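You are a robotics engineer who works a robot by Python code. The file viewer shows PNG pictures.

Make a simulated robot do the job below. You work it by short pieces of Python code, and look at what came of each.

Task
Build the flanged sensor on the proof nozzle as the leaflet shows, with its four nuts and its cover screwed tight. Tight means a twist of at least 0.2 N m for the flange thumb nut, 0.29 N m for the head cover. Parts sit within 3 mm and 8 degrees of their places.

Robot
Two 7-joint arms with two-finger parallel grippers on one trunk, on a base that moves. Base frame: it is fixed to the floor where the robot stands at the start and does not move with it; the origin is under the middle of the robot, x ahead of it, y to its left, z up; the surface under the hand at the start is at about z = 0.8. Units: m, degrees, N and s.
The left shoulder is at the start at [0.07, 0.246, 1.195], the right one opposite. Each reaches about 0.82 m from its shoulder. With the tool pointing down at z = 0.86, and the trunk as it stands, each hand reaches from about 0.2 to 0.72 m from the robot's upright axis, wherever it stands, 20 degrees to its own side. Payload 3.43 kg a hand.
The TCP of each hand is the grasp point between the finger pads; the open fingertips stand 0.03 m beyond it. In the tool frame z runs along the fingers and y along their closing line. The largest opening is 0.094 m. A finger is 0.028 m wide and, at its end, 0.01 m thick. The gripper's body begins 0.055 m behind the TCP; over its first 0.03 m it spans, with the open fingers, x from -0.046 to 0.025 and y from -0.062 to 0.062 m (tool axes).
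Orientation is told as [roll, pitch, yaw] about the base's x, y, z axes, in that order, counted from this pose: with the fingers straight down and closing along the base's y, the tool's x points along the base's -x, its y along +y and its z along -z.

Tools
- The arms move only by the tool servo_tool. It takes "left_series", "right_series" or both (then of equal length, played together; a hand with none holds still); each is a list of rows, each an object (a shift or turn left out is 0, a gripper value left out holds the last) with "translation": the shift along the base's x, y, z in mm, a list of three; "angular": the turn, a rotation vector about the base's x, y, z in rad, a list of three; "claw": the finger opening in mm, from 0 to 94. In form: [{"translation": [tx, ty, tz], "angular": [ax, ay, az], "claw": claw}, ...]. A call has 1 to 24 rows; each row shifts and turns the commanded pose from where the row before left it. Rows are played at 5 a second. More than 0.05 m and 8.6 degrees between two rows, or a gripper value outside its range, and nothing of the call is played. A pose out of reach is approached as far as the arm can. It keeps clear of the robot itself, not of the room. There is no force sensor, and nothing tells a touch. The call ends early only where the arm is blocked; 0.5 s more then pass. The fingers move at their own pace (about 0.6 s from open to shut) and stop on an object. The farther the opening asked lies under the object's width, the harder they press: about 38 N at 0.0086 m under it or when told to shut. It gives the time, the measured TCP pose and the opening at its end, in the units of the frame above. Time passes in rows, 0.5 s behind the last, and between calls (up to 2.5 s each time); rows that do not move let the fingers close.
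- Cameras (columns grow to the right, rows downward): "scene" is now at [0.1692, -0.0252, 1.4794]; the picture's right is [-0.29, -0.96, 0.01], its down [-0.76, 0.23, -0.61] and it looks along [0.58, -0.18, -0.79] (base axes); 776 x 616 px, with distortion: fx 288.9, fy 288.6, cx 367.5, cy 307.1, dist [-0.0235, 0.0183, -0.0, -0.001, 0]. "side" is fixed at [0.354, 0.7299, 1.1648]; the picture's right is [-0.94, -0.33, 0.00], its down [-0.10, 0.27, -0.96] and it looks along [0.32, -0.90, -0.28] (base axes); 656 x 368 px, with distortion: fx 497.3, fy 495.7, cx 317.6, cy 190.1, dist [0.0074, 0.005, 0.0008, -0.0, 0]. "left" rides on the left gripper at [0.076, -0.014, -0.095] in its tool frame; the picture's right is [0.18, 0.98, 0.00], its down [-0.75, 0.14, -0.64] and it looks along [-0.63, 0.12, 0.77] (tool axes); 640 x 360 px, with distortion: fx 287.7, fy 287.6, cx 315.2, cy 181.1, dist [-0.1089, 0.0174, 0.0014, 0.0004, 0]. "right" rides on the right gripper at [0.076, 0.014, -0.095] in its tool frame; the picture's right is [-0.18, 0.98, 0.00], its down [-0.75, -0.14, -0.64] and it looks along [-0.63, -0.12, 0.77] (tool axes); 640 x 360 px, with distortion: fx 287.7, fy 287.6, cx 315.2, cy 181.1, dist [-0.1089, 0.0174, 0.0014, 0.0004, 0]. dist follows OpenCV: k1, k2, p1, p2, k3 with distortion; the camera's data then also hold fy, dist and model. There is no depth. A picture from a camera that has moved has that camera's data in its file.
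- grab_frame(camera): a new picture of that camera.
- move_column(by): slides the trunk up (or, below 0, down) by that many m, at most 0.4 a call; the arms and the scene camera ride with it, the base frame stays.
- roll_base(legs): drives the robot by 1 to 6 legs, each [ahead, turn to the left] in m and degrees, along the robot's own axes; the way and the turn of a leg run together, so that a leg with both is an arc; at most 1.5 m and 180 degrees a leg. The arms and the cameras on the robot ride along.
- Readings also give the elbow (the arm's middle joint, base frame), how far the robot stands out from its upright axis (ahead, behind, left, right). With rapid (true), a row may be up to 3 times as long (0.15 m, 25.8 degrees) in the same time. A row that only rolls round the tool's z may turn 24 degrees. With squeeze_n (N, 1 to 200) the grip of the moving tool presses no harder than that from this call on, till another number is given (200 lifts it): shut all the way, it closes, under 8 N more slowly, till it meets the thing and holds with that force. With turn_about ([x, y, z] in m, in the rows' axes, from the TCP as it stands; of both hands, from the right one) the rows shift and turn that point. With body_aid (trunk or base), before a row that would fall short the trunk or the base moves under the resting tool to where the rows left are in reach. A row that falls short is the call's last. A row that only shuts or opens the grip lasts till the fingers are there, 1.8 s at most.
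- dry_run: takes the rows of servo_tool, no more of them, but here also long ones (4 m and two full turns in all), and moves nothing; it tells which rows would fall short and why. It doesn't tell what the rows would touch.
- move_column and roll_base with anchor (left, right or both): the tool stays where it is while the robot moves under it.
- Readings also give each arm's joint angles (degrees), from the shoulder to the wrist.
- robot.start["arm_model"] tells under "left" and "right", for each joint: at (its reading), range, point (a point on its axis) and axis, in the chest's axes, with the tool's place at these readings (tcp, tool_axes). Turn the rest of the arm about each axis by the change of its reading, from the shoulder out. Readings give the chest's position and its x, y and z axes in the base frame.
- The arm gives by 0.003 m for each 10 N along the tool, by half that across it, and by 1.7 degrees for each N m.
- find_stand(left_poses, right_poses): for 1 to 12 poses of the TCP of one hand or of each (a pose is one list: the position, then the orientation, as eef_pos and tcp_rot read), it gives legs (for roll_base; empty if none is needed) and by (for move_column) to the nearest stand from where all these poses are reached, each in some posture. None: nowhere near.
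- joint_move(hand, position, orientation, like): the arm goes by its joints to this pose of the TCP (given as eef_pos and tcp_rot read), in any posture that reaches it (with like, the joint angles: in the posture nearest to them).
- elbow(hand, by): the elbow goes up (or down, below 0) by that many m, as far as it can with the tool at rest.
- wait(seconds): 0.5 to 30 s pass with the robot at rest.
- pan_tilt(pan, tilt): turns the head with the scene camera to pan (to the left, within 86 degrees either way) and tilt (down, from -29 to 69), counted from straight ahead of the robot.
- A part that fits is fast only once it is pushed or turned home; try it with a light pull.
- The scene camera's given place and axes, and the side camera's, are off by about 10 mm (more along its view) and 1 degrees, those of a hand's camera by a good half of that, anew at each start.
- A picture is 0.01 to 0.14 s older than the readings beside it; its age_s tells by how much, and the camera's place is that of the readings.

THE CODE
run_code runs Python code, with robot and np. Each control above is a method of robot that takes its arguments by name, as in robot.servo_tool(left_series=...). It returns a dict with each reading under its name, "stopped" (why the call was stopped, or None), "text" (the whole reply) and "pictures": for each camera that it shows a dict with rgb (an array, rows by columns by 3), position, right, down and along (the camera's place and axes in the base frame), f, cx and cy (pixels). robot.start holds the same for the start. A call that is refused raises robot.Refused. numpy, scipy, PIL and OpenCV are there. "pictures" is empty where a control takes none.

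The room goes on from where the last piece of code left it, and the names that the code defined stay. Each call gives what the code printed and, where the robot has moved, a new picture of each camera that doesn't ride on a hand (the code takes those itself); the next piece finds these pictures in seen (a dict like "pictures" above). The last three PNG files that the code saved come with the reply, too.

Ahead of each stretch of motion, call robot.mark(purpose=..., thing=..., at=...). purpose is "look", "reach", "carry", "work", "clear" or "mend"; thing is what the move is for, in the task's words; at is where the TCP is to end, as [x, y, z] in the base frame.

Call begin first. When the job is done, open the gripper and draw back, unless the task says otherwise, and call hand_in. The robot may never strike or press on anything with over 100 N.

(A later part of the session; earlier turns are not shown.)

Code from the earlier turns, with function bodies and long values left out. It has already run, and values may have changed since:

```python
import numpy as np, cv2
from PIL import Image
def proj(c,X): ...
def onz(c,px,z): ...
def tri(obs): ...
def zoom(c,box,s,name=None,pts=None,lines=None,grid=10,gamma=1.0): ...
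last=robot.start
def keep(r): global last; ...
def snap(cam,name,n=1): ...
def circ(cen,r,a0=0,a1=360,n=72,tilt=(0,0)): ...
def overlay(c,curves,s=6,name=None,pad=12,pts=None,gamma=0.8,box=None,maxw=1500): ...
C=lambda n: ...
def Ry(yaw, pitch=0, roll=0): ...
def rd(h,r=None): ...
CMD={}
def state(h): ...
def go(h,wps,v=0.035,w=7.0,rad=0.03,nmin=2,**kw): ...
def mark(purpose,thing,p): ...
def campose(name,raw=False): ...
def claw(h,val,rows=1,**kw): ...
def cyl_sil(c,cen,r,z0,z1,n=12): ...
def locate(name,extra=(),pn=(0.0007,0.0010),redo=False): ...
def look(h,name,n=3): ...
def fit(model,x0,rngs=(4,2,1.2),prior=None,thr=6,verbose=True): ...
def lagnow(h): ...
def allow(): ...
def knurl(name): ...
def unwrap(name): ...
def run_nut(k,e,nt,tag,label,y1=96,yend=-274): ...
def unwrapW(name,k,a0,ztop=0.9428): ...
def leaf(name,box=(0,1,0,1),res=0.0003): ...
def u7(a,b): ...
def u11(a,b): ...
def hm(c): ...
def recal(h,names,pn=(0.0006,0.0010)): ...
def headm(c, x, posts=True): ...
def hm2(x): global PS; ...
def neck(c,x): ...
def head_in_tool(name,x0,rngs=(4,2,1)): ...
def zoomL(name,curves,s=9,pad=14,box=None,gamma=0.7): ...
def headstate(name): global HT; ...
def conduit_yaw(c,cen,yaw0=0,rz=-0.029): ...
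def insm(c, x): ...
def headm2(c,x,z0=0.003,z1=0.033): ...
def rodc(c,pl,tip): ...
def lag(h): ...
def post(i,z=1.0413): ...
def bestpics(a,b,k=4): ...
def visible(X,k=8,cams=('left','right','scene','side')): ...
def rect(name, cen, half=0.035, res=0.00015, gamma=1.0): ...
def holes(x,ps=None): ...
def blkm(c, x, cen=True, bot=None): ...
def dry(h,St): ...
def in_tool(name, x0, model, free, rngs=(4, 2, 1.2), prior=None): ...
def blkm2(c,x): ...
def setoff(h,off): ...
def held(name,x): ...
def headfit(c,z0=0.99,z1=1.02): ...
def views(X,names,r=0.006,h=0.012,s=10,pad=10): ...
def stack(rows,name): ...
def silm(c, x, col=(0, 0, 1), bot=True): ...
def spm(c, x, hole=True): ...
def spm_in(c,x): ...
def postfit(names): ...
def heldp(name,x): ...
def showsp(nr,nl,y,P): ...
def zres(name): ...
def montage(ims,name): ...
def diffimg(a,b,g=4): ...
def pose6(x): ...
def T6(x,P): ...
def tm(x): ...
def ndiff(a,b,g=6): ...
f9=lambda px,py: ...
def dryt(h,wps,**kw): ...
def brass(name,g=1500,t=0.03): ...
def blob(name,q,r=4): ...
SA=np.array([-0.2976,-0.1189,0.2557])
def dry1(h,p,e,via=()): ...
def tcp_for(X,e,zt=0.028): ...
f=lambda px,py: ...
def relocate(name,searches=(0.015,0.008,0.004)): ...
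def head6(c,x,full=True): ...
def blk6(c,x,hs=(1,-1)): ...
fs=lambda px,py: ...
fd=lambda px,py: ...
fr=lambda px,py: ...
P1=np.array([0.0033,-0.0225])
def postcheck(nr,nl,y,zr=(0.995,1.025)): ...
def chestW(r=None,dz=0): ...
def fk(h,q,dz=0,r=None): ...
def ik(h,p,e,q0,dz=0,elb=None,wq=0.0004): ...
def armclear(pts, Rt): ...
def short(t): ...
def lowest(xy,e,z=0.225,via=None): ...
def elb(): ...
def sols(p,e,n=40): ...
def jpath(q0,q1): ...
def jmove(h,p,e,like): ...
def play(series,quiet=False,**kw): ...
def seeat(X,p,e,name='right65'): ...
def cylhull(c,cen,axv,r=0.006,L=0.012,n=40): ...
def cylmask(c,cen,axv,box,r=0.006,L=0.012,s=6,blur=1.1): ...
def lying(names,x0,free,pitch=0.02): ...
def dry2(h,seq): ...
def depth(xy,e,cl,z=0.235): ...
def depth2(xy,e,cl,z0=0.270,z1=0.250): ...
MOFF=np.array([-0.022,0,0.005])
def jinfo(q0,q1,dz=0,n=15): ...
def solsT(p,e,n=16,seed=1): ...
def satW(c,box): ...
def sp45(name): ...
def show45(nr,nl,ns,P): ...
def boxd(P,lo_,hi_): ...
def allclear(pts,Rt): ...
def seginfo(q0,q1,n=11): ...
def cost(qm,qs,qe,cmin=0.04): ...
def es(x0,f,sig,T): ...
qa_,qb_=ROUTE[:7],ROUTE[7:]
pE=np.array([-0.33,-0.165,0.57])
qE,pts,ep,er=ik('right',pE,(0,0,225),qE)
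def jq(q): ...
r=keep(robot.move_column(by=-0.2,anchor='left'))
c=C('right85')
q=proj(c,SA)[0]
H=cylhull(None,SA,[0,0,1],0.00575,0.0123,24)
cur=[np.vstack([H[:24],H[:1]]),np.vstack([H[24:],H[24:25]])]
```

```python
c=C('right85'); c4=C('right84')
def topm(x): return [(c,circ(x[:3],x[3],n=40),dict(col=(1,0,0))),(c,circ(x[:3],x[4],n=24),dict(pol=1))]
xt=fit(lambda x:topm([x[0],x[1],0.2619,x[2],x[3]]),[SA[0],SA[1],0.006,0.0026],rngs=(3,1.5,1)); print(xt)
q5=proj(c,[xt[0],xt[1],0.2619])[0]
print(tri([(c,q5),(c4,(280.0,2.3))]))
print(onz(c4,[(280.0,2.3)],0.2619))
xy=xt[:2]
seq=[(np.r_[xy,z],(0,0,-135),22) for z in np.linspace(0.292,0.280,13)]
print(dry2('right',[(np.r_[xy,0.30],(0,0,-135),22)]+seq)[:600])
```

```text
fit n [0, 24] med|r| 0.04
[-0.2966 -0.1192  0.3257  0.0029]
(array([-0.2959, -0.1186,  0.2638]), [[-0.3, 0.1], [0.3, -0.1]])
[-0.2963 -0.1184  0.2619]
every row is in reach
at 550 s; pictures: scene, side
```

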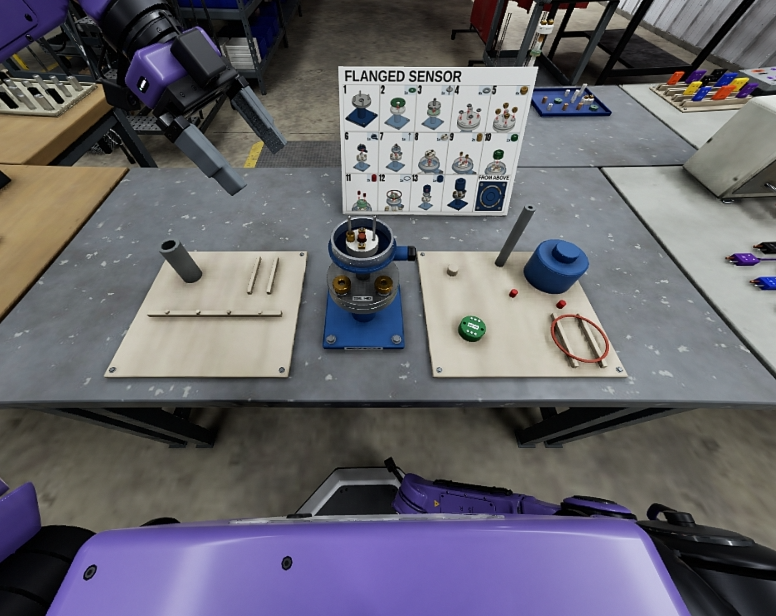

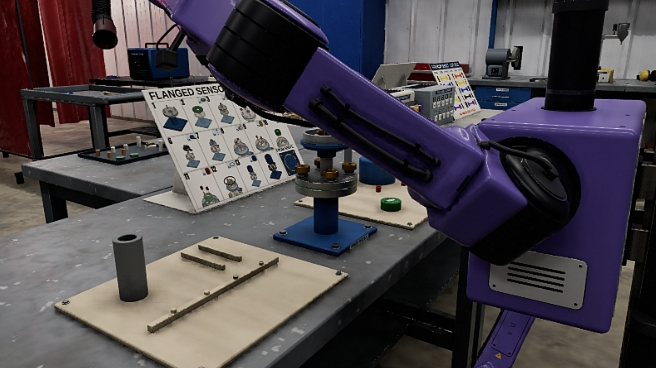

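```python
go('right',[dict(p=[-0.2964,-0.1192,0.302],rad=0.005),dict(p=[-0.2964,-0.1192,0.286],claw=20,v=0.006)],v=0.01); elb()
snap('right','right86',3); c=C('right86')
def topfit(name,x0,z):
    c=C(name); return fit(lambda x:[(c,circ([x[0],x[1],z],x[2],n=24),dict(pol=1))],[x0[0],x0[1],0.0029],rngs=(4,2,1))
xt6=topfit('right86',[-0.2963,-0.1189],0.2625); print(xt6)
print(tri([(c,proj(c,[xt6[0],xt6[1],0.2625])[0]),(C('right85'),q5),(c4,(280.0,2.3))]))
print('tool',campose('right86'))
H=cylhull(None,np.r_[xt6[:2],0.2625-0.006],[0,0,1],0.006,0.012,24); cur=[np.vstack([H[:24],H[:1]]),np.vstack([H[24:],H[24:25]])]
montage([Image.fromarray(c['rgb']),overlay(c,cur,8,pad=25,gamma=0.6)],'a.png')
```

```text
right t=552.1 cmd [-0.2964 -0.1192  0.286 ] [   0.    0. -135.] | meas-cmd [-0.1  1.2 -0.6] [0.1 0.1 0.1] open 0.0203 j [4.3, 23.0, 98.6, 70.4, -6.8, 56.5, 16.5]
elbow [-0.375 -0.343  0.72 ] clear 0.112
fit n [24] med|r| 0.05
[-0.295  -0.1172  0.0028]
(array([-0.2966, -0.1186,  0.2606]), [[0.7, 1.5], [-0.9, -1.6], [0.3, 0.3]])
tool (array([-0.2969, -0.119 ,  0.2837]), array([   0.0669,    0.1478, -134.8789]))
at 552 s; pictures: scene, side, a.png
```

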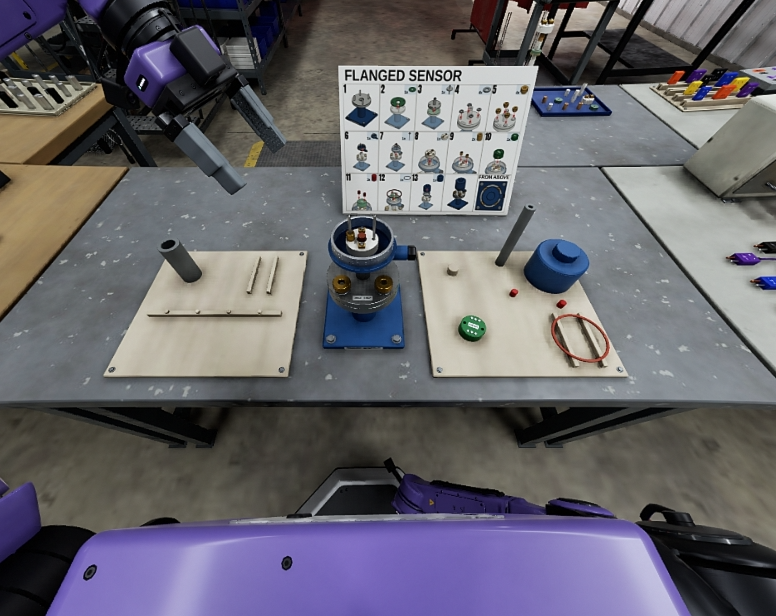

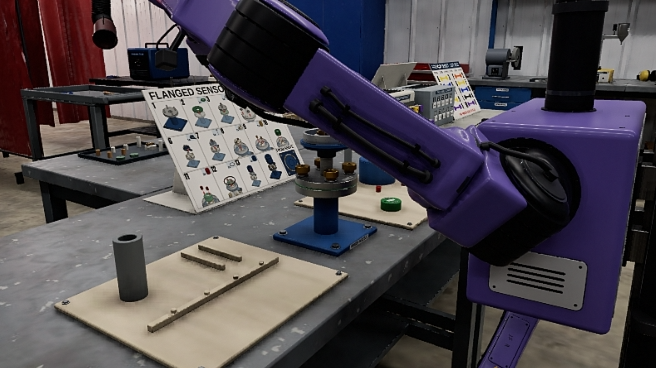

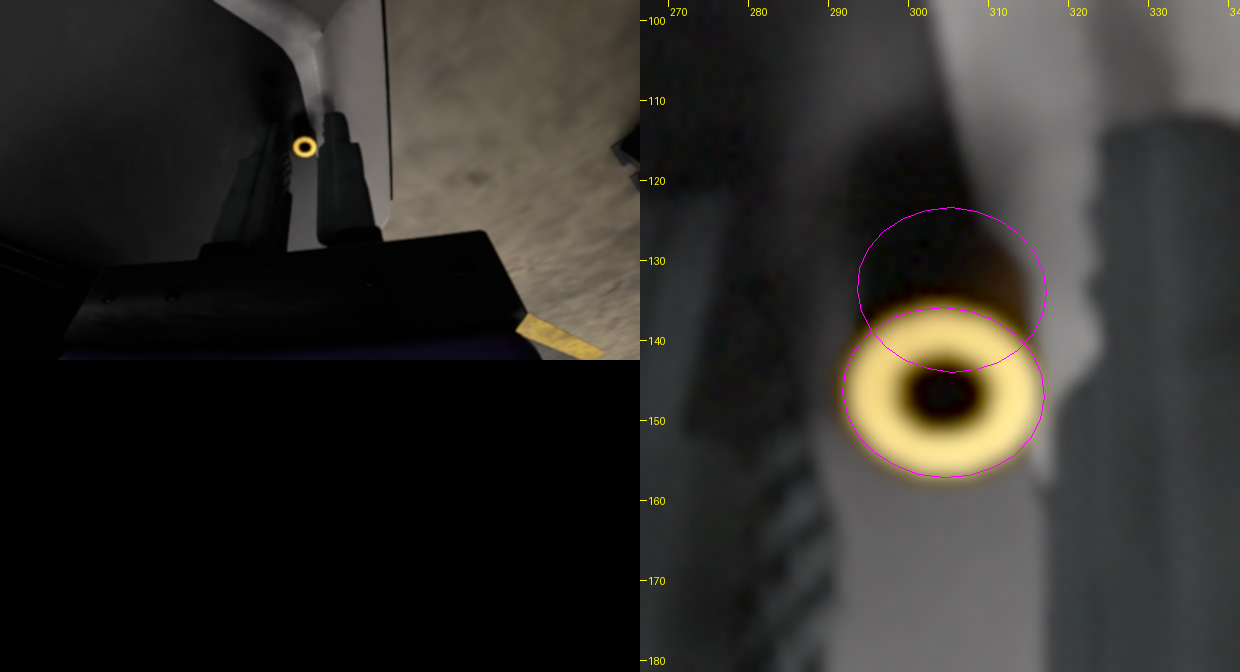

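```python
claw('right',0,rows=3,squeeze_n=22)
if not 0.009<last['right_opening']<0.013: raise RuntimeError('grip')
go('right',[dict(d=[0,0,0.03],v=0.012,rad=0.015),dict(p=[-0.33,-0.165,0.37],v=0.025)]); elb()
snap('right','right87',3); c=C('right87')
montage([Image.fromarray(c['rgb']),zoom(c,(270,105,340,180),8,gamma=0.6)],'a.png')
```

```text
right t=553.5 cmd [-0.2964 -0.1192  0.286 ] [   0.    0. -135.] | meas-cmd [-0.3  1.1 -0.8] [-0.2  0.   0. ] open 0.0108 j [4.4, 23.1, 98.6, 70.4, -6.1, 56.2, 16.2]
right t=555.6 cmd [-0.33  -0.165  0.37 ] [   0.    0. -135.] | meas-cmd [-0.3  2.4 -1.2] [-0.1 -0.2  0.1] open 0.0107 j [2.4, 42.2, 95.6, 99.7, -12.8, 68.1, 19.0]
elbow [-0.384 -0.429  0.763] clear 0.125
at 556 s; pictures: scene, side, a.png
```

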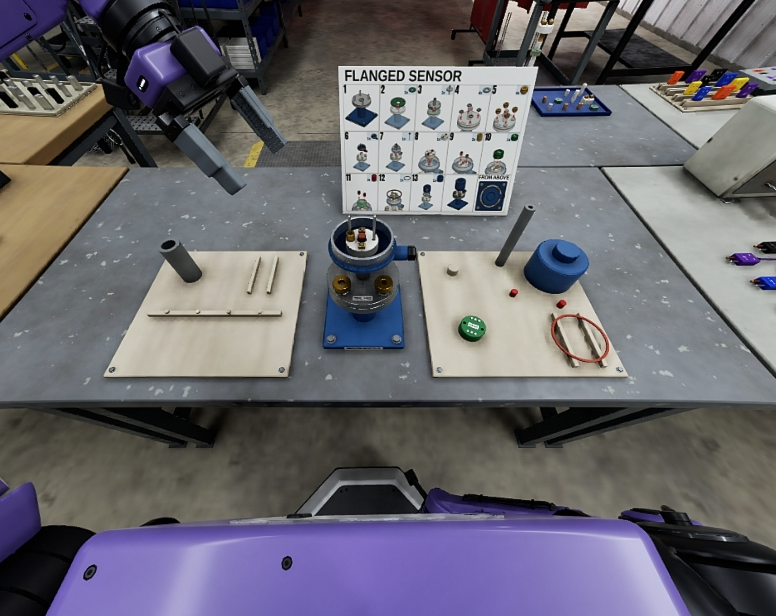

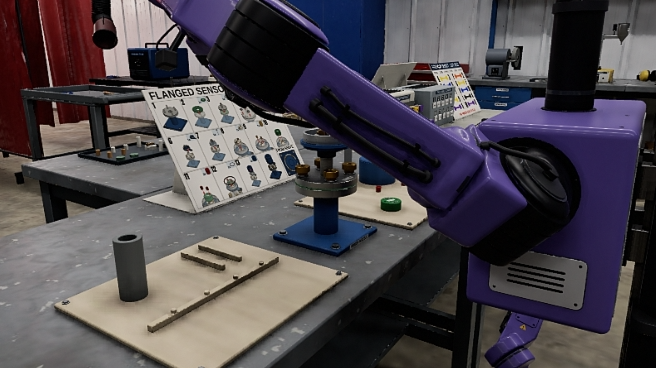

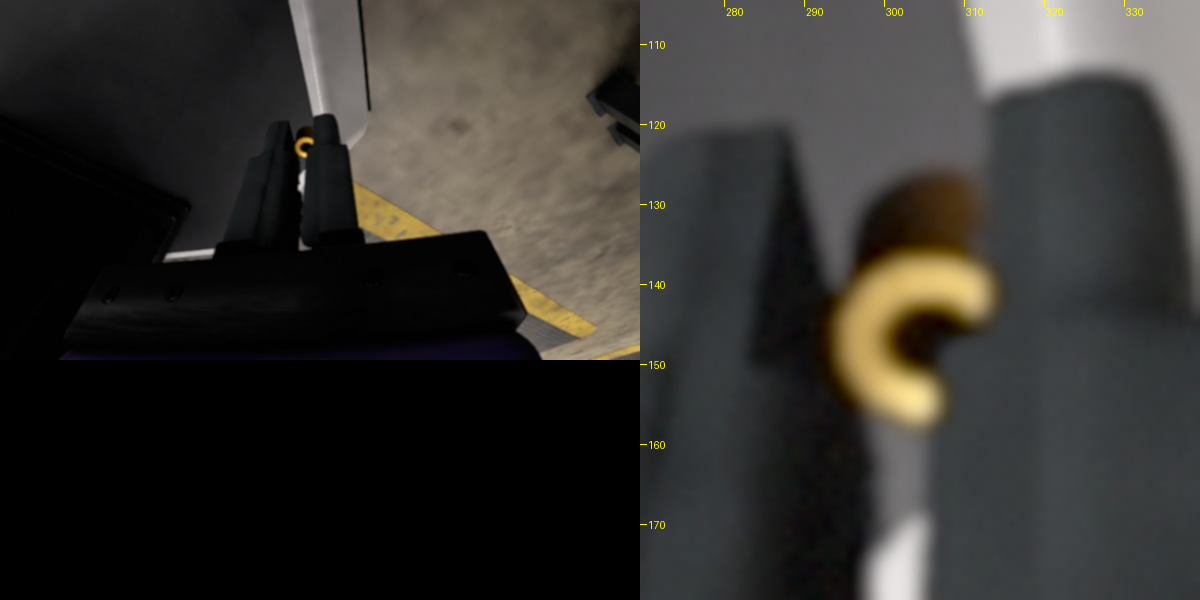

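```python
mark('carry','spacer',[P1[0],P1[1],1.09])
r=keep(robot.move_column(by=0.2,anchor='left')); print(r['stopped'])
CMD['right']['p']=CMD['right']['p']+[0,0,0.2]; state('right'); state('left'); elb()
qnow=np.array(last['right_joint angles'])
pP=np.array([P1[0]-0.012,P1[1]-0.01,1.115]); qP,pts,ep,er=ik('right',pP,(0,0,88),np.array([140,7.5,52,97,-20,-77,-5.])); print(qP.round(),ep,er,pts[3])
x0_=np.r_[qb_,qa_]; x0_[6]=10; x0_[13]=0
x,fx,k=es(x0_,lambda y:cost(y,qnow,qP,0.06),7,70); a,b=x[:7],x[7:]
print(round(fx,2),k,x.round(),'\n  ',np.round(seginfo(qnow,a,21),3),np.round(seginfo(a,b,21),3),np.round(seginfo(b,qP,21),3))
for q0_,q1_ in((qnow,a),(a,b),(b,qP)):
    print([ (fk('right',q0_*(1-s)+q1_*s)[0][7].round(2).tolist(), round(float(allclear(*fk('right',q0_*(1-s)+q1_*s))),3)) for s in np.linspace(0,1,7)])
ROUTE2=x.copy()
```

```text
None
right t=559.1 cmd [-0.33  -0.165  0.57 ] [   0.    0. -135.] | meas-cmd [ 0.9  1.9 -0.6] [-0.1 -0.2  0.1] open 0.0107 j [0.8, 42.2, 97.0, 99.8, -13.7, 68.1, 18.5]
left t=559.1 cmd [0.067  0.1397 1.1   ] [   0.  -35. -110.] | meas-cmd [ 0.4  1.2 -1.9] [-0.4 -0.3  0.7] open 0.0925 j [119.0, 47.2, 62.4, 92.1, -11.7, -87.1, -52.1]
elbow [-0.392 -0.426  0.958] clear 0.067
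[140.  12.  52.  96. -16. -82.  -7.] 2.4356083445817365e-06 0.00133450080946776 [-0.199  -0.2913  1.4027]
2.88 2511 [107.  59. -47.  86.  -9. -11.  16. 157.  43. -49.  82.  -3. -76.  12.] 
   [ 0.055  0.114  0.027 34.7    0.698] [ 0.061  0.056  0.    34.7    0.35 ] [ 0.04   0.16   0.    19.628  0.793]
[([-0.34, -0.16, 0.57], 0.055), ([-0.35, -0.19, 0.55], 0.072), ([-0.35, -0.27, 0.54], 0.084), ([-0.35, -0.4, 0.55], 0.07), ([-0.36, -0.54, 0.6], 0.07), ([-0.39, -0.66, 0.69], 0.09), ([-0.46, -0.75, 0.79], 0.161)]
[([-0.46, -0.75, 0.79], 0.161), ([-0.4, -0.74, 0.8], 0.12), ([-0.35, -0.73, 0.82], 0.083), ([-0.3, -0.72, 0.85], 0.061), ([-0.26, -0.71, 0.89], 0.068), ([-0.23, -0.7, 0.94], 0.085), ([-0.22, -0.69, 0.99], 0.129)]
[([-0.22, -0.69, 0.99], 0.129), ([-0.11, -0.62, 1.02], 0.147), ([-0.02, -0.53, 1.04], 0.119), ([0.04, -0.41, 1.06], 0.112), ([0.06, -0.28, 1.08], 0.084), ([0.04, -0.15, 1.1], 0.084), ([-0.01, -0.03, 1.11], 0.045)]
at 559 s; pictures: scene, side
```

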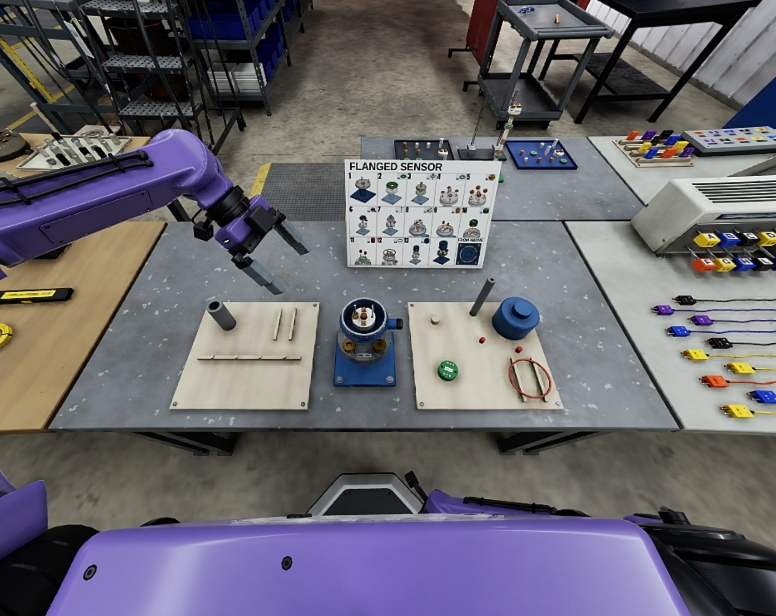

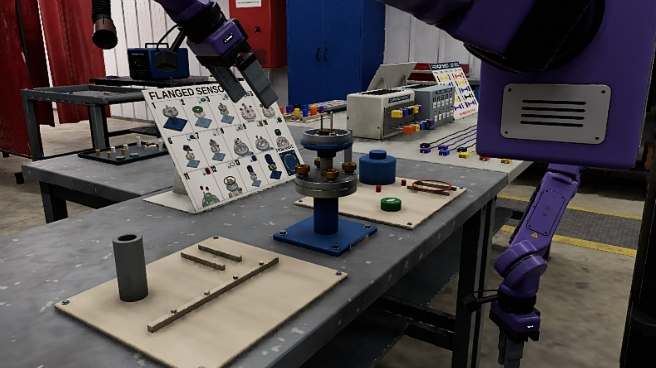

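```python
jq(ROUTE2[:7]); 
qnow=np.array(last['right_joint angles']); s_=seginfo(qnow,ROUTE2[7:],21); print(np.round(s_,3))
if s_[0]<0.045 or last['right_opening']<0.009: raise RuntimeError('check')
jq(ROUTE2[7:]); elb()
qnow=np.array(last['right_joint angles']); print(np.round(seginfo(qnow,qP,21),3))
print([ (fk('right',qnow*(1-s)+qP*s)[0][7].round(2).tolist(), round(float(allclear(*fk('right',qnow*(1-s)+qP*s))),3)) for s in np.linspace(0,1,9)])
```

```text
None
right t=564.4 cmd [-0.4622 -0.7487  0.7901] [-34.3  -5.8 -63.9] | meas-cmd [ 0.5 -0.5 -1.5] [0.1 0.2 0.2] open 0.0107 j [109.4, 62.6, -49.1, 85.5, -9.1, -7.9, 11.7]
[ 0.061  0.062  0.    33.523  0.372]
None
right t=567.4 cmd [-0.2158 -0.6905  0.9933] [ -9.5  17.3 -39.3] | meas-cmd [-0.3  0.4  0. ] [ 0.   0.  -0.1] open 0.0107 j [159.9, 42.0, -54.8, 86.6, -2.1, -72.0, 6.9]
elbow [-0.313 -0.468  1.375] clear 0.136
[ 0.04   0.166  0.    18.359  0.808]
[([-0.24, -0.69, 0.99], 0.136), ([-0.15, -0.65, 1.01], 0.141), ([-0.08, -0.59, 1.03], 0.147), ([-0.01, -0.51, 1.04], 0.115), ([0.03, -0.42, 1.06], 0.12), ([0.05, -0.32, 1.07], 0.082), ([0.05, -0.22, 1.09], 0.111), ([0.03, -0.12, 1.1], 0.062), ([-0.01, -0.03, 1.12], 0.046)]
at 567 s; pictures: scene, side
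```

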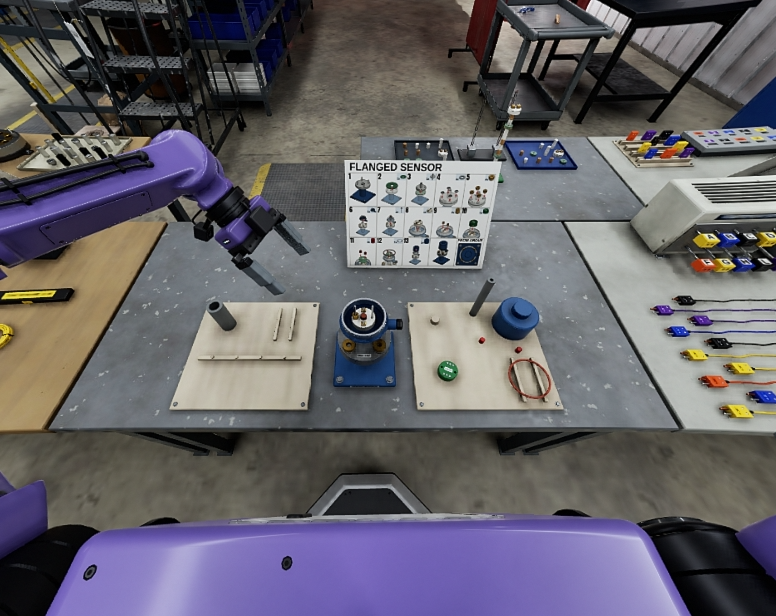

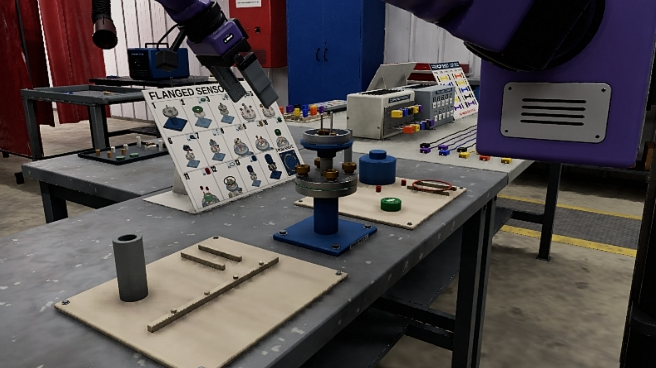

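```python
jmove('right',[P1[0]+0.001,P1[1]-0.003,1.11],(0,0,88),qP)
look('right','right88'); look('left','left107')
c=C('right88')
# spacer in the tool
xs_,cw=in_tool('right88',[0,0,-0.0345,0.012,0.006,0.0029],lambda c,x:[(c,circ([x[0],x[1],x[2]+x[3]],x[5],n=24),dict(pol=1)),(c,circ([x[0],x[1],x[2]+x[3]],x[4],n=40),dict(pol=-1))],[1,2],rngs=(4,2,1)); print(xs_)
y=heldp('right88',xs_); print(y)
i1=overlay(c,[circ(y[:3],y[4]),circ(y[:3]+[0,0,y[3]],y[4]),circ(y[:3]+[0,0,y[3]],y[5])]+cyl_sil(c,P1,0.002,1.0,1.04),7,pad=15)
cl=C('left107'); i2=zoomL('left107',[circ(y[:3],y[4]),circ(y[:3]+[0,0,y[3]],y[4])]+cyl_sil(cl,P1,0.002,1.0,1.04),s=7,pad=22)
montage([i1,i2],'a.png')
```

```text
None
right t=570.6 cmd [ 0.0043 -0.0255  1.11  ] [ 0.  0. 88.] | meas-cmd [-0.7  1.4 -1.1] [-0.1  0.2 -0.2] open 0.0107 j [144.2, 9.6, 50.0, 99.4, -15.2, -77.8, -7.9]
located (33, np.float64(0.19253264529544015)) right88 pose [ 0.0036 -0.026   1.1095] [-0.07  0.37 87.93] | pose-cmd [-0.7 -0.5 -0.5] abs [-0.7 -0.5 -0.5]
located (21, np.float64(0.16803682897134295)) left107 pose [0.0676 0.1411 1.0983] [  -0.36  -35.27 -109.26] | pose-cmd [ 0.5  1.5 -1.7] abs [-1.1  1.9 -1.5]
fit n [3, 9] med|r| 0.25
[ 0.      0.0047 -0.0399  0.012   0.006   0.0029]
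[ 0.0038 -0.0216  1.0695  0.012   0.006   0.0029]
at 571 s; pictures: scene, side, a.png
```

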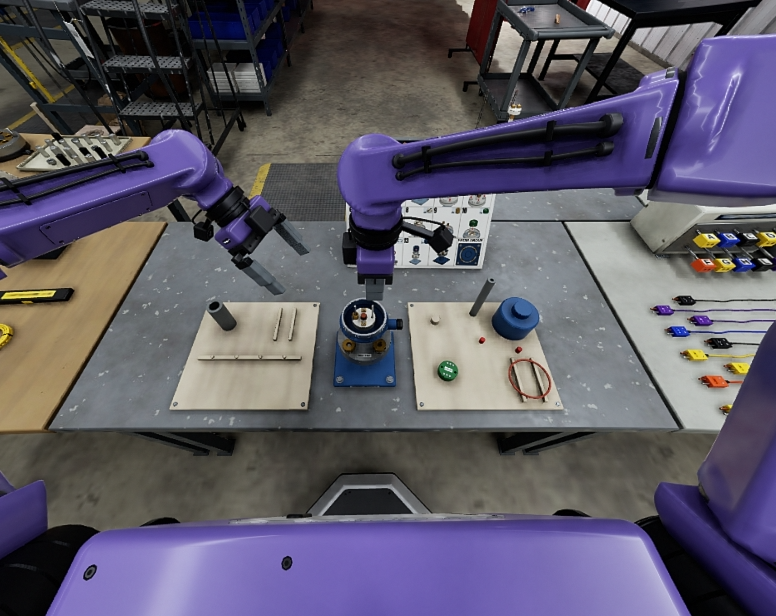

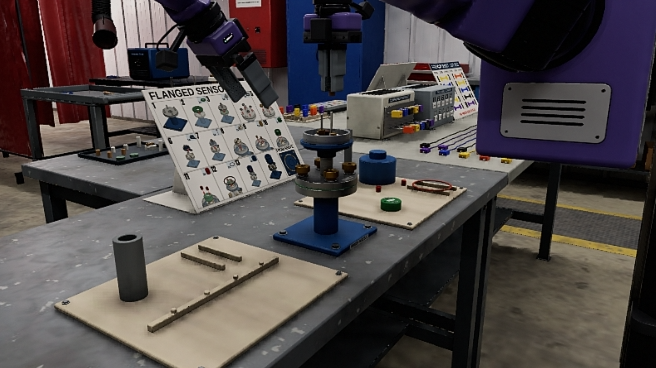

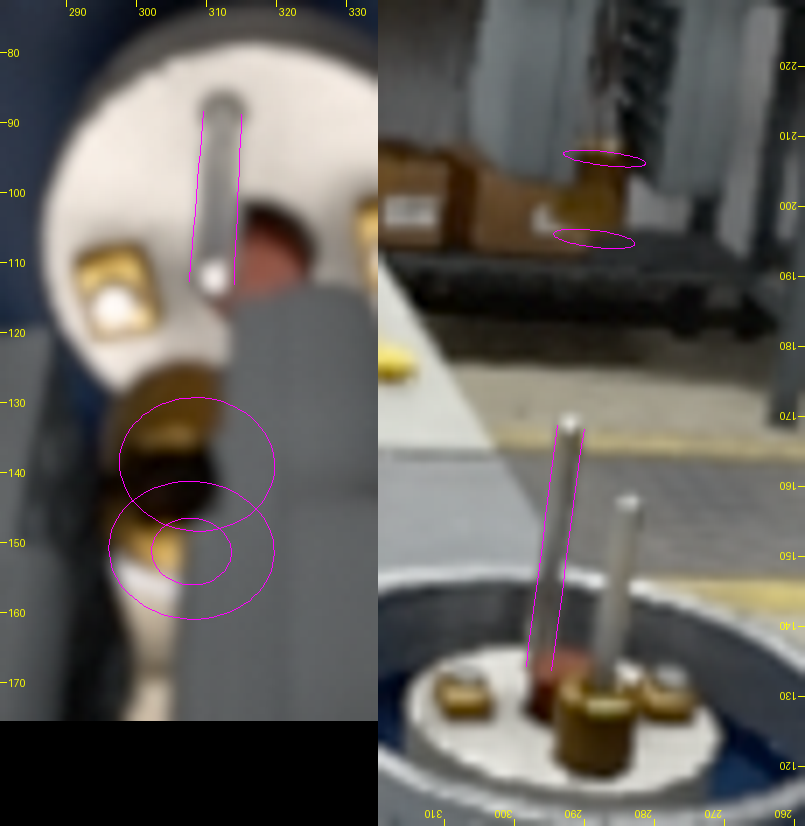

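```python
snap('right','right89',8); snap('left','left108',8); locate('right89'); locate('left108')
ims=[zoom(C(n),(285,112,325,168),12,gamma=0.55) for n in ('right86','right87','right89')]
montage(ims,'a.png')
cl=C('left108'); zoom(cl,(272,185,312,220),20,gamma=0.6).rotate(180).save('b.png')
```

```text
at 571 s; pictures: a.png, b.png
```

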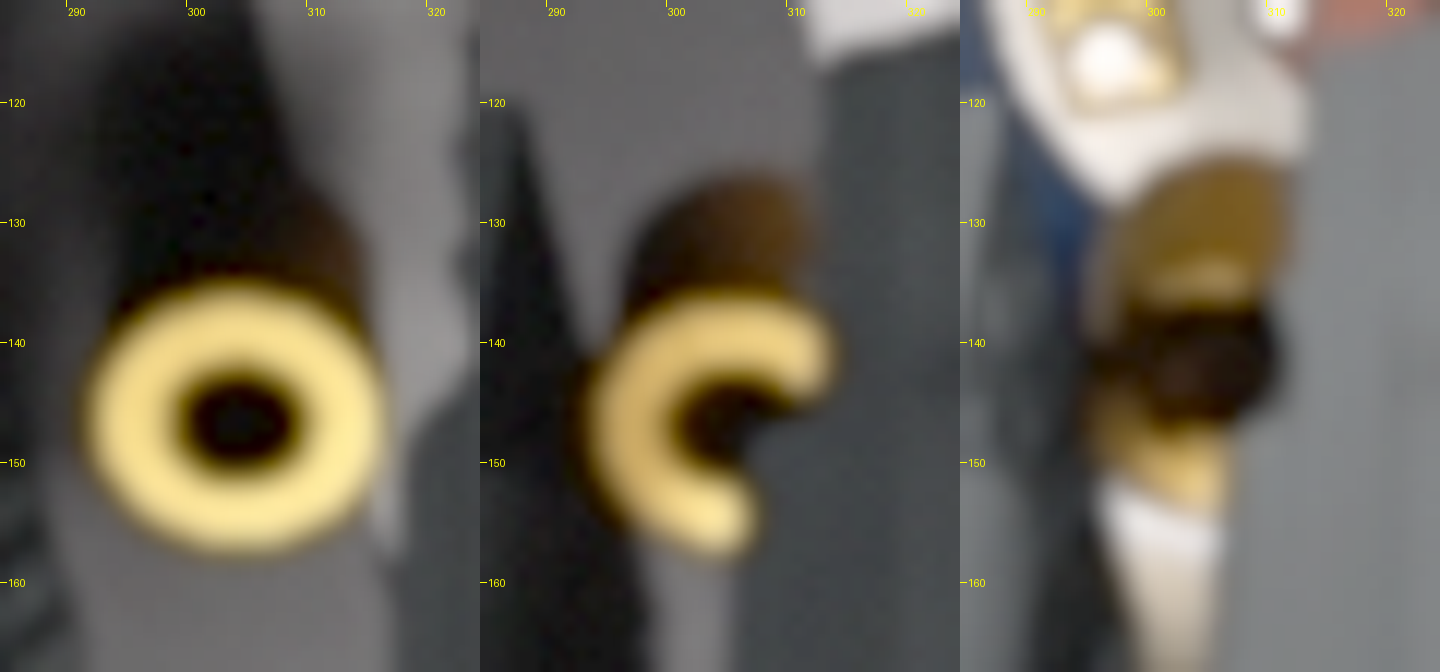

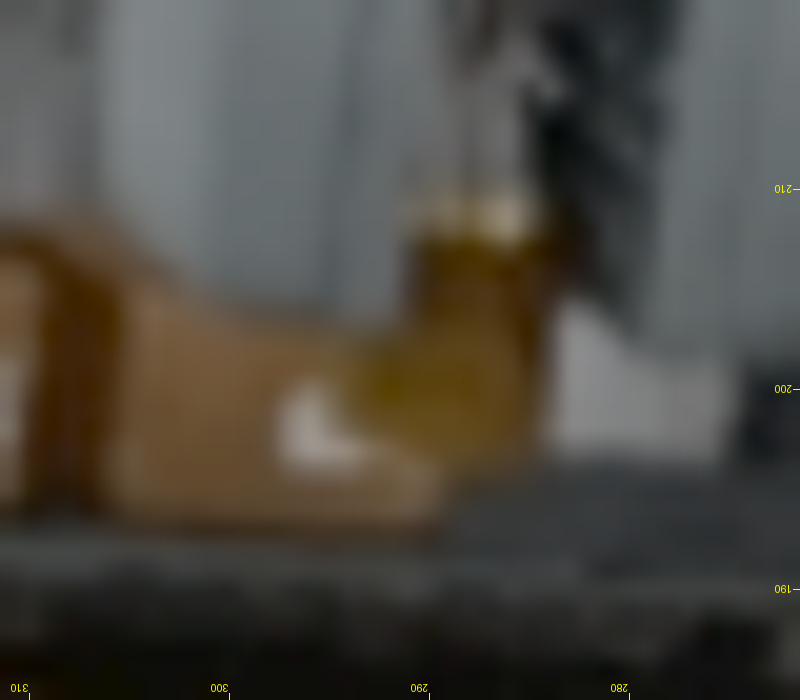

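```python
p,e=campose('right89'); Rt=Ry(e[2],e[1],e[0]); print(p,e,campose('left108'))
def tipbox(sg,op,z=0.0305): return np.array([p+Rt@[x,sg*(op/2+y),z] for x,y in((-0.014,0),(0.014,0),(0.014,0.01),(-0.014,0.01),(-0.014,0))])
cl=C('left108'); c=C('right89'); snap('side','side26',6); cs=C('side26')
def spc(xt,zt,tilt):
    cen=p+Rt@[xt,0,zt]; a=Rt@[np.sin(np.radians(tilt)),0,-np.cos(np.radians(tilt))]
    H=cylhull(None,cen,a,0.006,0.012,32); h2=cylhull(None,cen,a,0.0028,0.012,32)
    return [np.vstack([H[:32],H[:1]]),np.vstack([H[32:],H[32:33]]),np.vstack([h2[:32],h2[:1]])],cen,a
ims=[]
for par in ((0,0.029,0),(0,0.031,0),(0.001,0.031,5)):
    cur,cen,a=spc(*par); ims.append(overlay(c,cur,10,box=(285,112,325,168),gamma=0.55))
montage(ims,'a.png')
cur,cen,a=spc(0,0.031,0)
montage([overlay(cl,cur+[(tipbox(s,0.011),(0,255,255)) for s in(1,-1)],16,box=(272,185,312,220),gamma=0.6).rotate(180),overlay(cs,cur+[(tipbox(s,0.011),(0,255,255)) for s in(1,-1)],16,pad=8,gamma=0.6)],'b.png')
```

```text
[ 0.0036 -0.0261  1.1094] [-0.0751  0.3642 87.9245] (array([0.0676, 0.1411, 1.0983]), array([  -0.3643,  -35.2676, -109.2651]))
at 571 s; pictures: a.png, b.png
```

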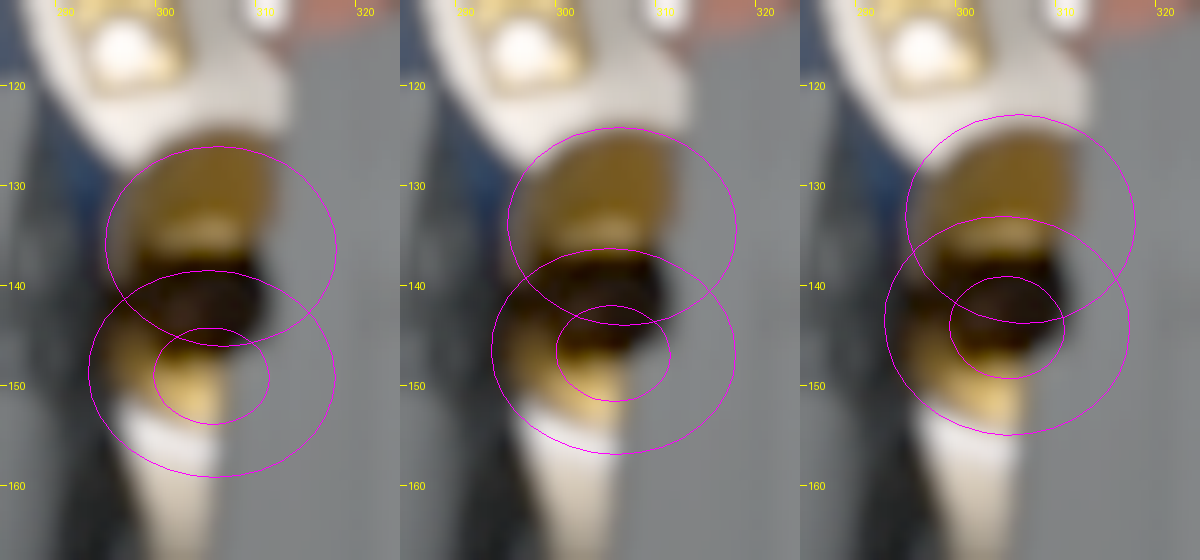

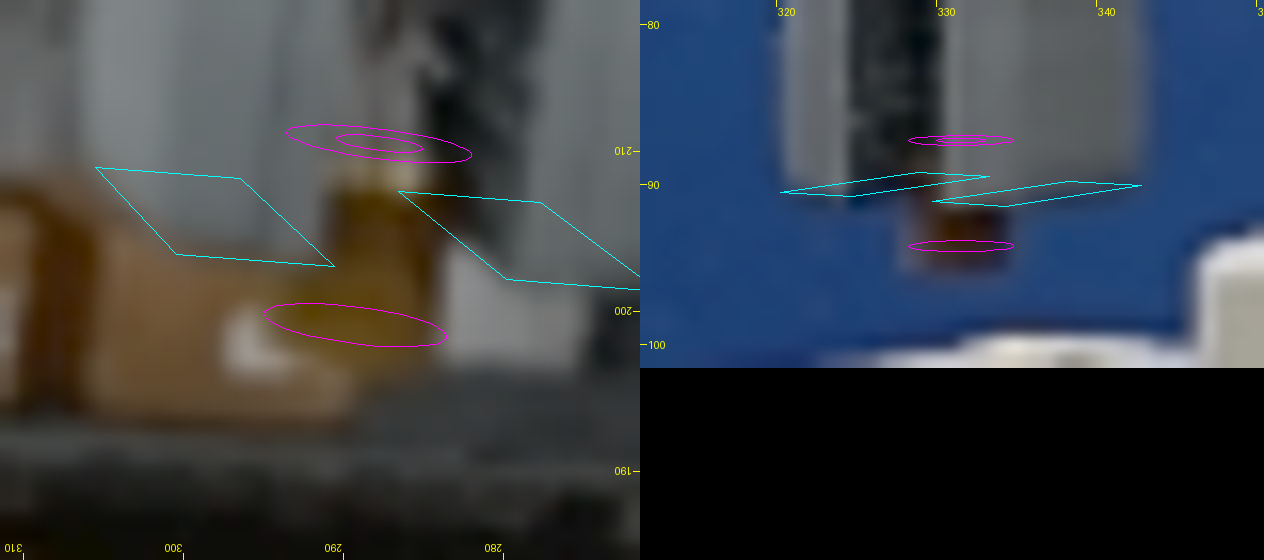

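```python
SBT=np.array([-0.0004,0,0.0385]); eS=(0,6,88)
off=campose('right89')[0]-CMD['right']['p']
tgt=np.r_[P1,1.046]-Ry(eS[2],eS[1],eS[0])@SBT-off; print(tgt)
mark('carry','spacer',tgt-[0,0,0.025])
go('right',[dict(p=tgt,e=eS)],v=0.008,w=2)
def chk(nr,nl,ns,tilt=6,SB=SBT,P=P1):
    p,e=campose(nr); Rt=Ry(e[2],e[1],e[0]); b=p+Rt@SB; a=Rt@[np.sin(np.radians(tilt)),0,-np.cos(np.radians(tilt))]; print('bottom',b,'axis',a.round(3),'post',P)
    H=cylhull(None,b+a*0.006,a,0.00575,0.012,32); h2=cylhull(None,b+a*0.006,a,0.0028,0.012,32); cur=[np.vstack([H[:32],H[:1]]),np.vstack([H[32:],H[32:33]]),np.vstack([h2[:32],h2[:1]])]
    ims=[]
    for n,s in((nr,10),(nl,14),(ns,14)):
        c=C(n); im=overlay(c,cur+[(k,(0,255,255)) for k in cyl_sil(c,P,0.002,1.01,1.04)],s,pad=10 if n!=ns else 8,gamma=0.65); ims.append(im.rotate(180) if n==nl else im)
    montage(ims,'a.png')
look('right','right90',5); look('left','left109',5); snap('side','side27',4); chk('right90','left109','side27')
```

```text
[ 0.0042 -0.0183  1.0849]
right t=572.2 cmd [ 0.0042 -0.0183  1.0849] [ 0.  6. 88.] | meas-cmd [ 0.4 -0.  -0.4] [0.2 0.1 0. ] open 0.0107 j [142.4, 3.2, 48.4, 96.7, -15.3, -79.4, -5.8]
located (28, np.float64(0.1659212113743585)) right90 pose [ 0.0038 -0.0182  1.0851] [ 0.08  6.14 88.  ] | pose-cmd [-0.4  0.1  0.2] abs [-0.4  0.1  0.2]
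located (22, np.float64(0.16139329144278464)) left109 pose [0.0675 0.1412 1.0984] [  -0.35  -35.27 -109.25] | pose-cmd [ 0.5  1.6 -1.6] abs [-1.1  2.  -1.4]
bottom [ 0.0036 -0.0219  1.0468] axis [0.001 0.002 1.   ] post [ 0.0033 -0.0225]
at 572 s; pictures: scene, side, a.png
```

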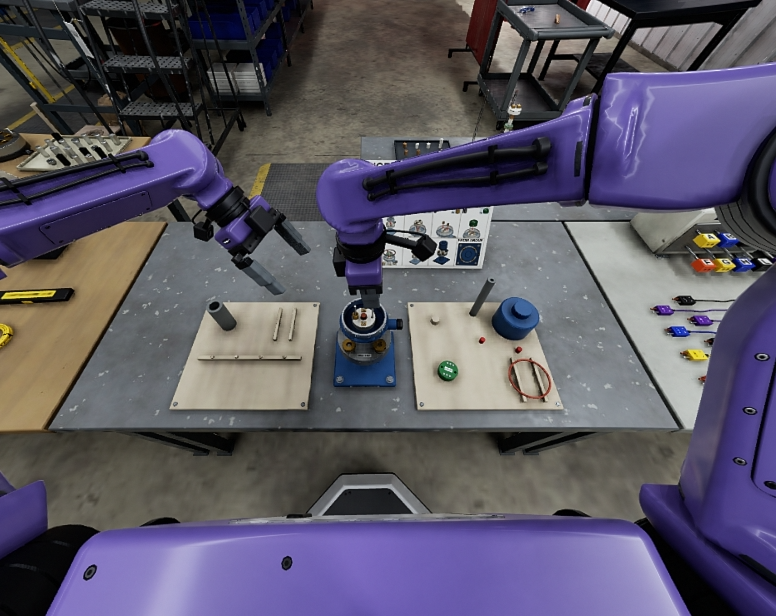

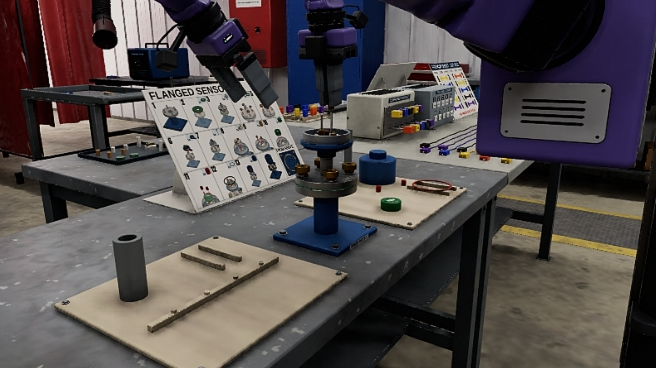

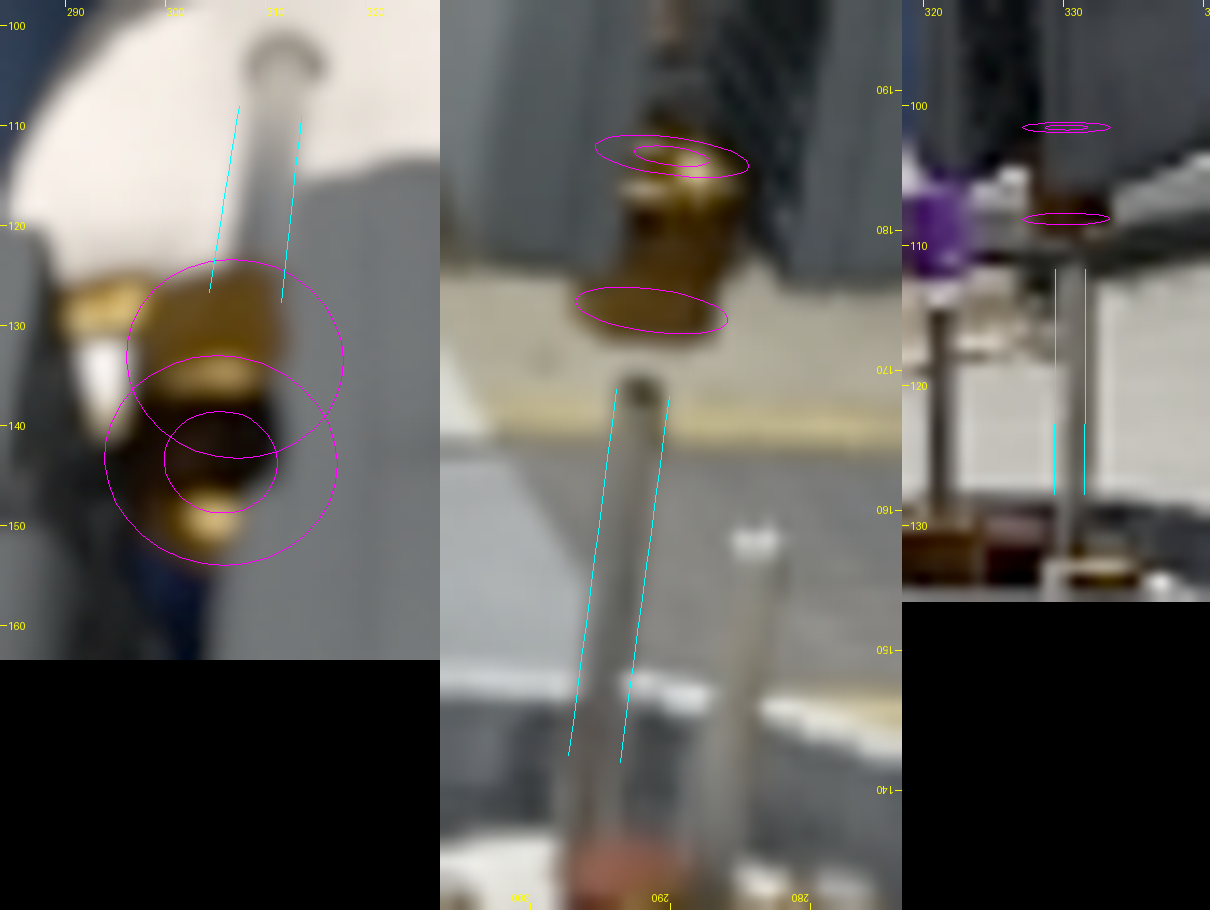

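```python
snap('left','left110',10); locate('left110'); snap('scene','scene16',8)
cl=C('left110'); cs=C('scene16')
p,e=campose('right90'); Rt=Ry(e[2],e[1],e[0]); b=p+Rt@SBT
q=proj(cs,b)[0]
montage([zoom(cl,(280,162,304,192),26,gamma=0.55,grid=0).rotate(180),zoom(cs,(q[0]-12,q[1]-12,q[0]+12,q[1]+18),26,gamma=0.6,grid=0,pts=proj(cs,[b,np.r_[P1,1.0413],np.r_[P1,1.0005]]))],'a.png')
```

```text
at 572 s; pictures: a.png
```

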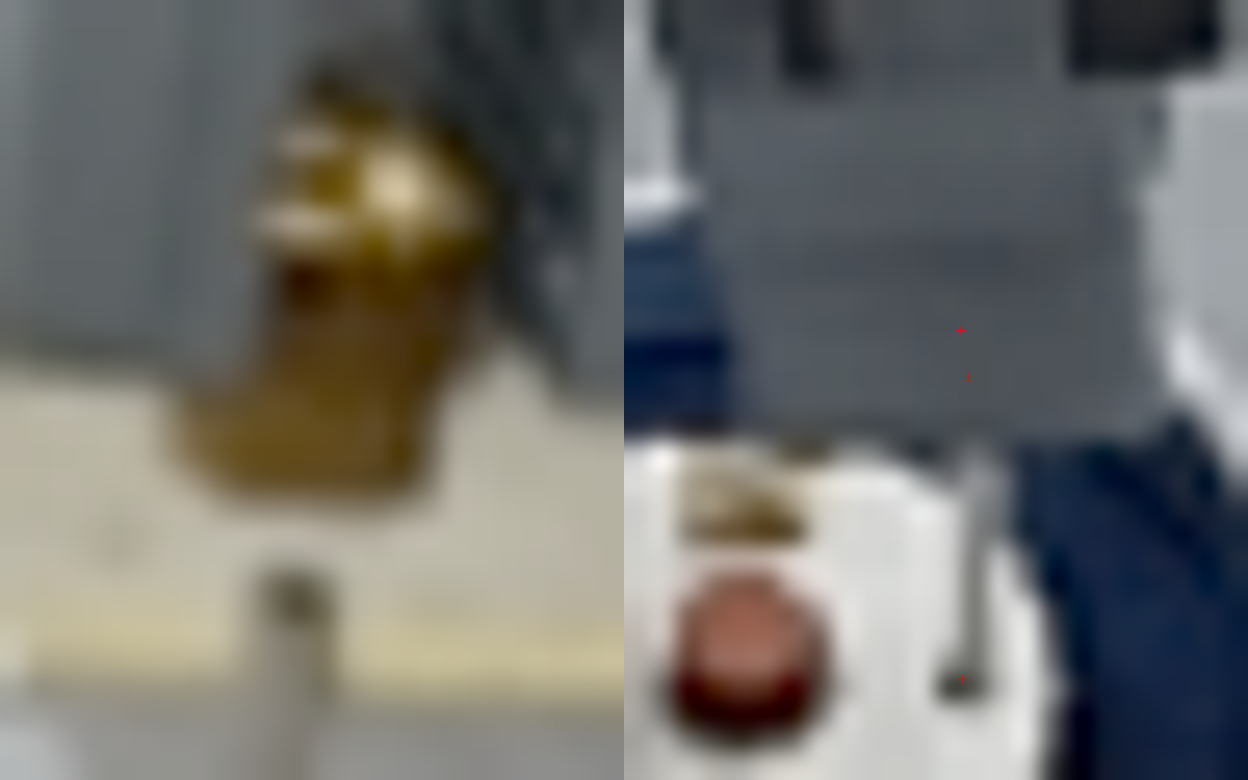

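```python
go('right',[dict(d=[-0.0004,-0.0009,-0.002],v=0.002),dict(d=[0,0,-0.010],v=0.0025)])
look('right','right91',5); look('left','left111',5); snap('side','side28',4); chk('right91','left111','side28')
```

```text
right t=574.0 cmd [ 0.0038 -0.0192  1.0729] [ 0.  6. 88.] | meas-cmd [-0.2  0.  -1. ] [0.2 0.1 0. ] open 0.0107 j [141.0, 3.6, 48.5, 97.7, -17.7, -77.8, -5.1]
located (31, np.float64(0.1848612736224858)) right91 pose [ 0.0025 -0.0196  1.0732] [ 0.03  6.16 87.98] | pose-cmd [-1.2 -0.4  0.3] abs [-1.2 -0.4  0.3]
located (23, np.float64(0.15731049811638895)) left111 pose [0.0675 0.1413 1.0983] [  -0.36  -35.28 -109.25] | pose-cmd [ 0.4  1.6 -1.7] abs [-1.2  2.  -1.5]
bottom [ 0.0024 -0.0233  1.0348] axis [0.001 0.003 1.   ] post [ 0.0033 -0.0225]
at 574 s; pictures: scene, side, a.png
```

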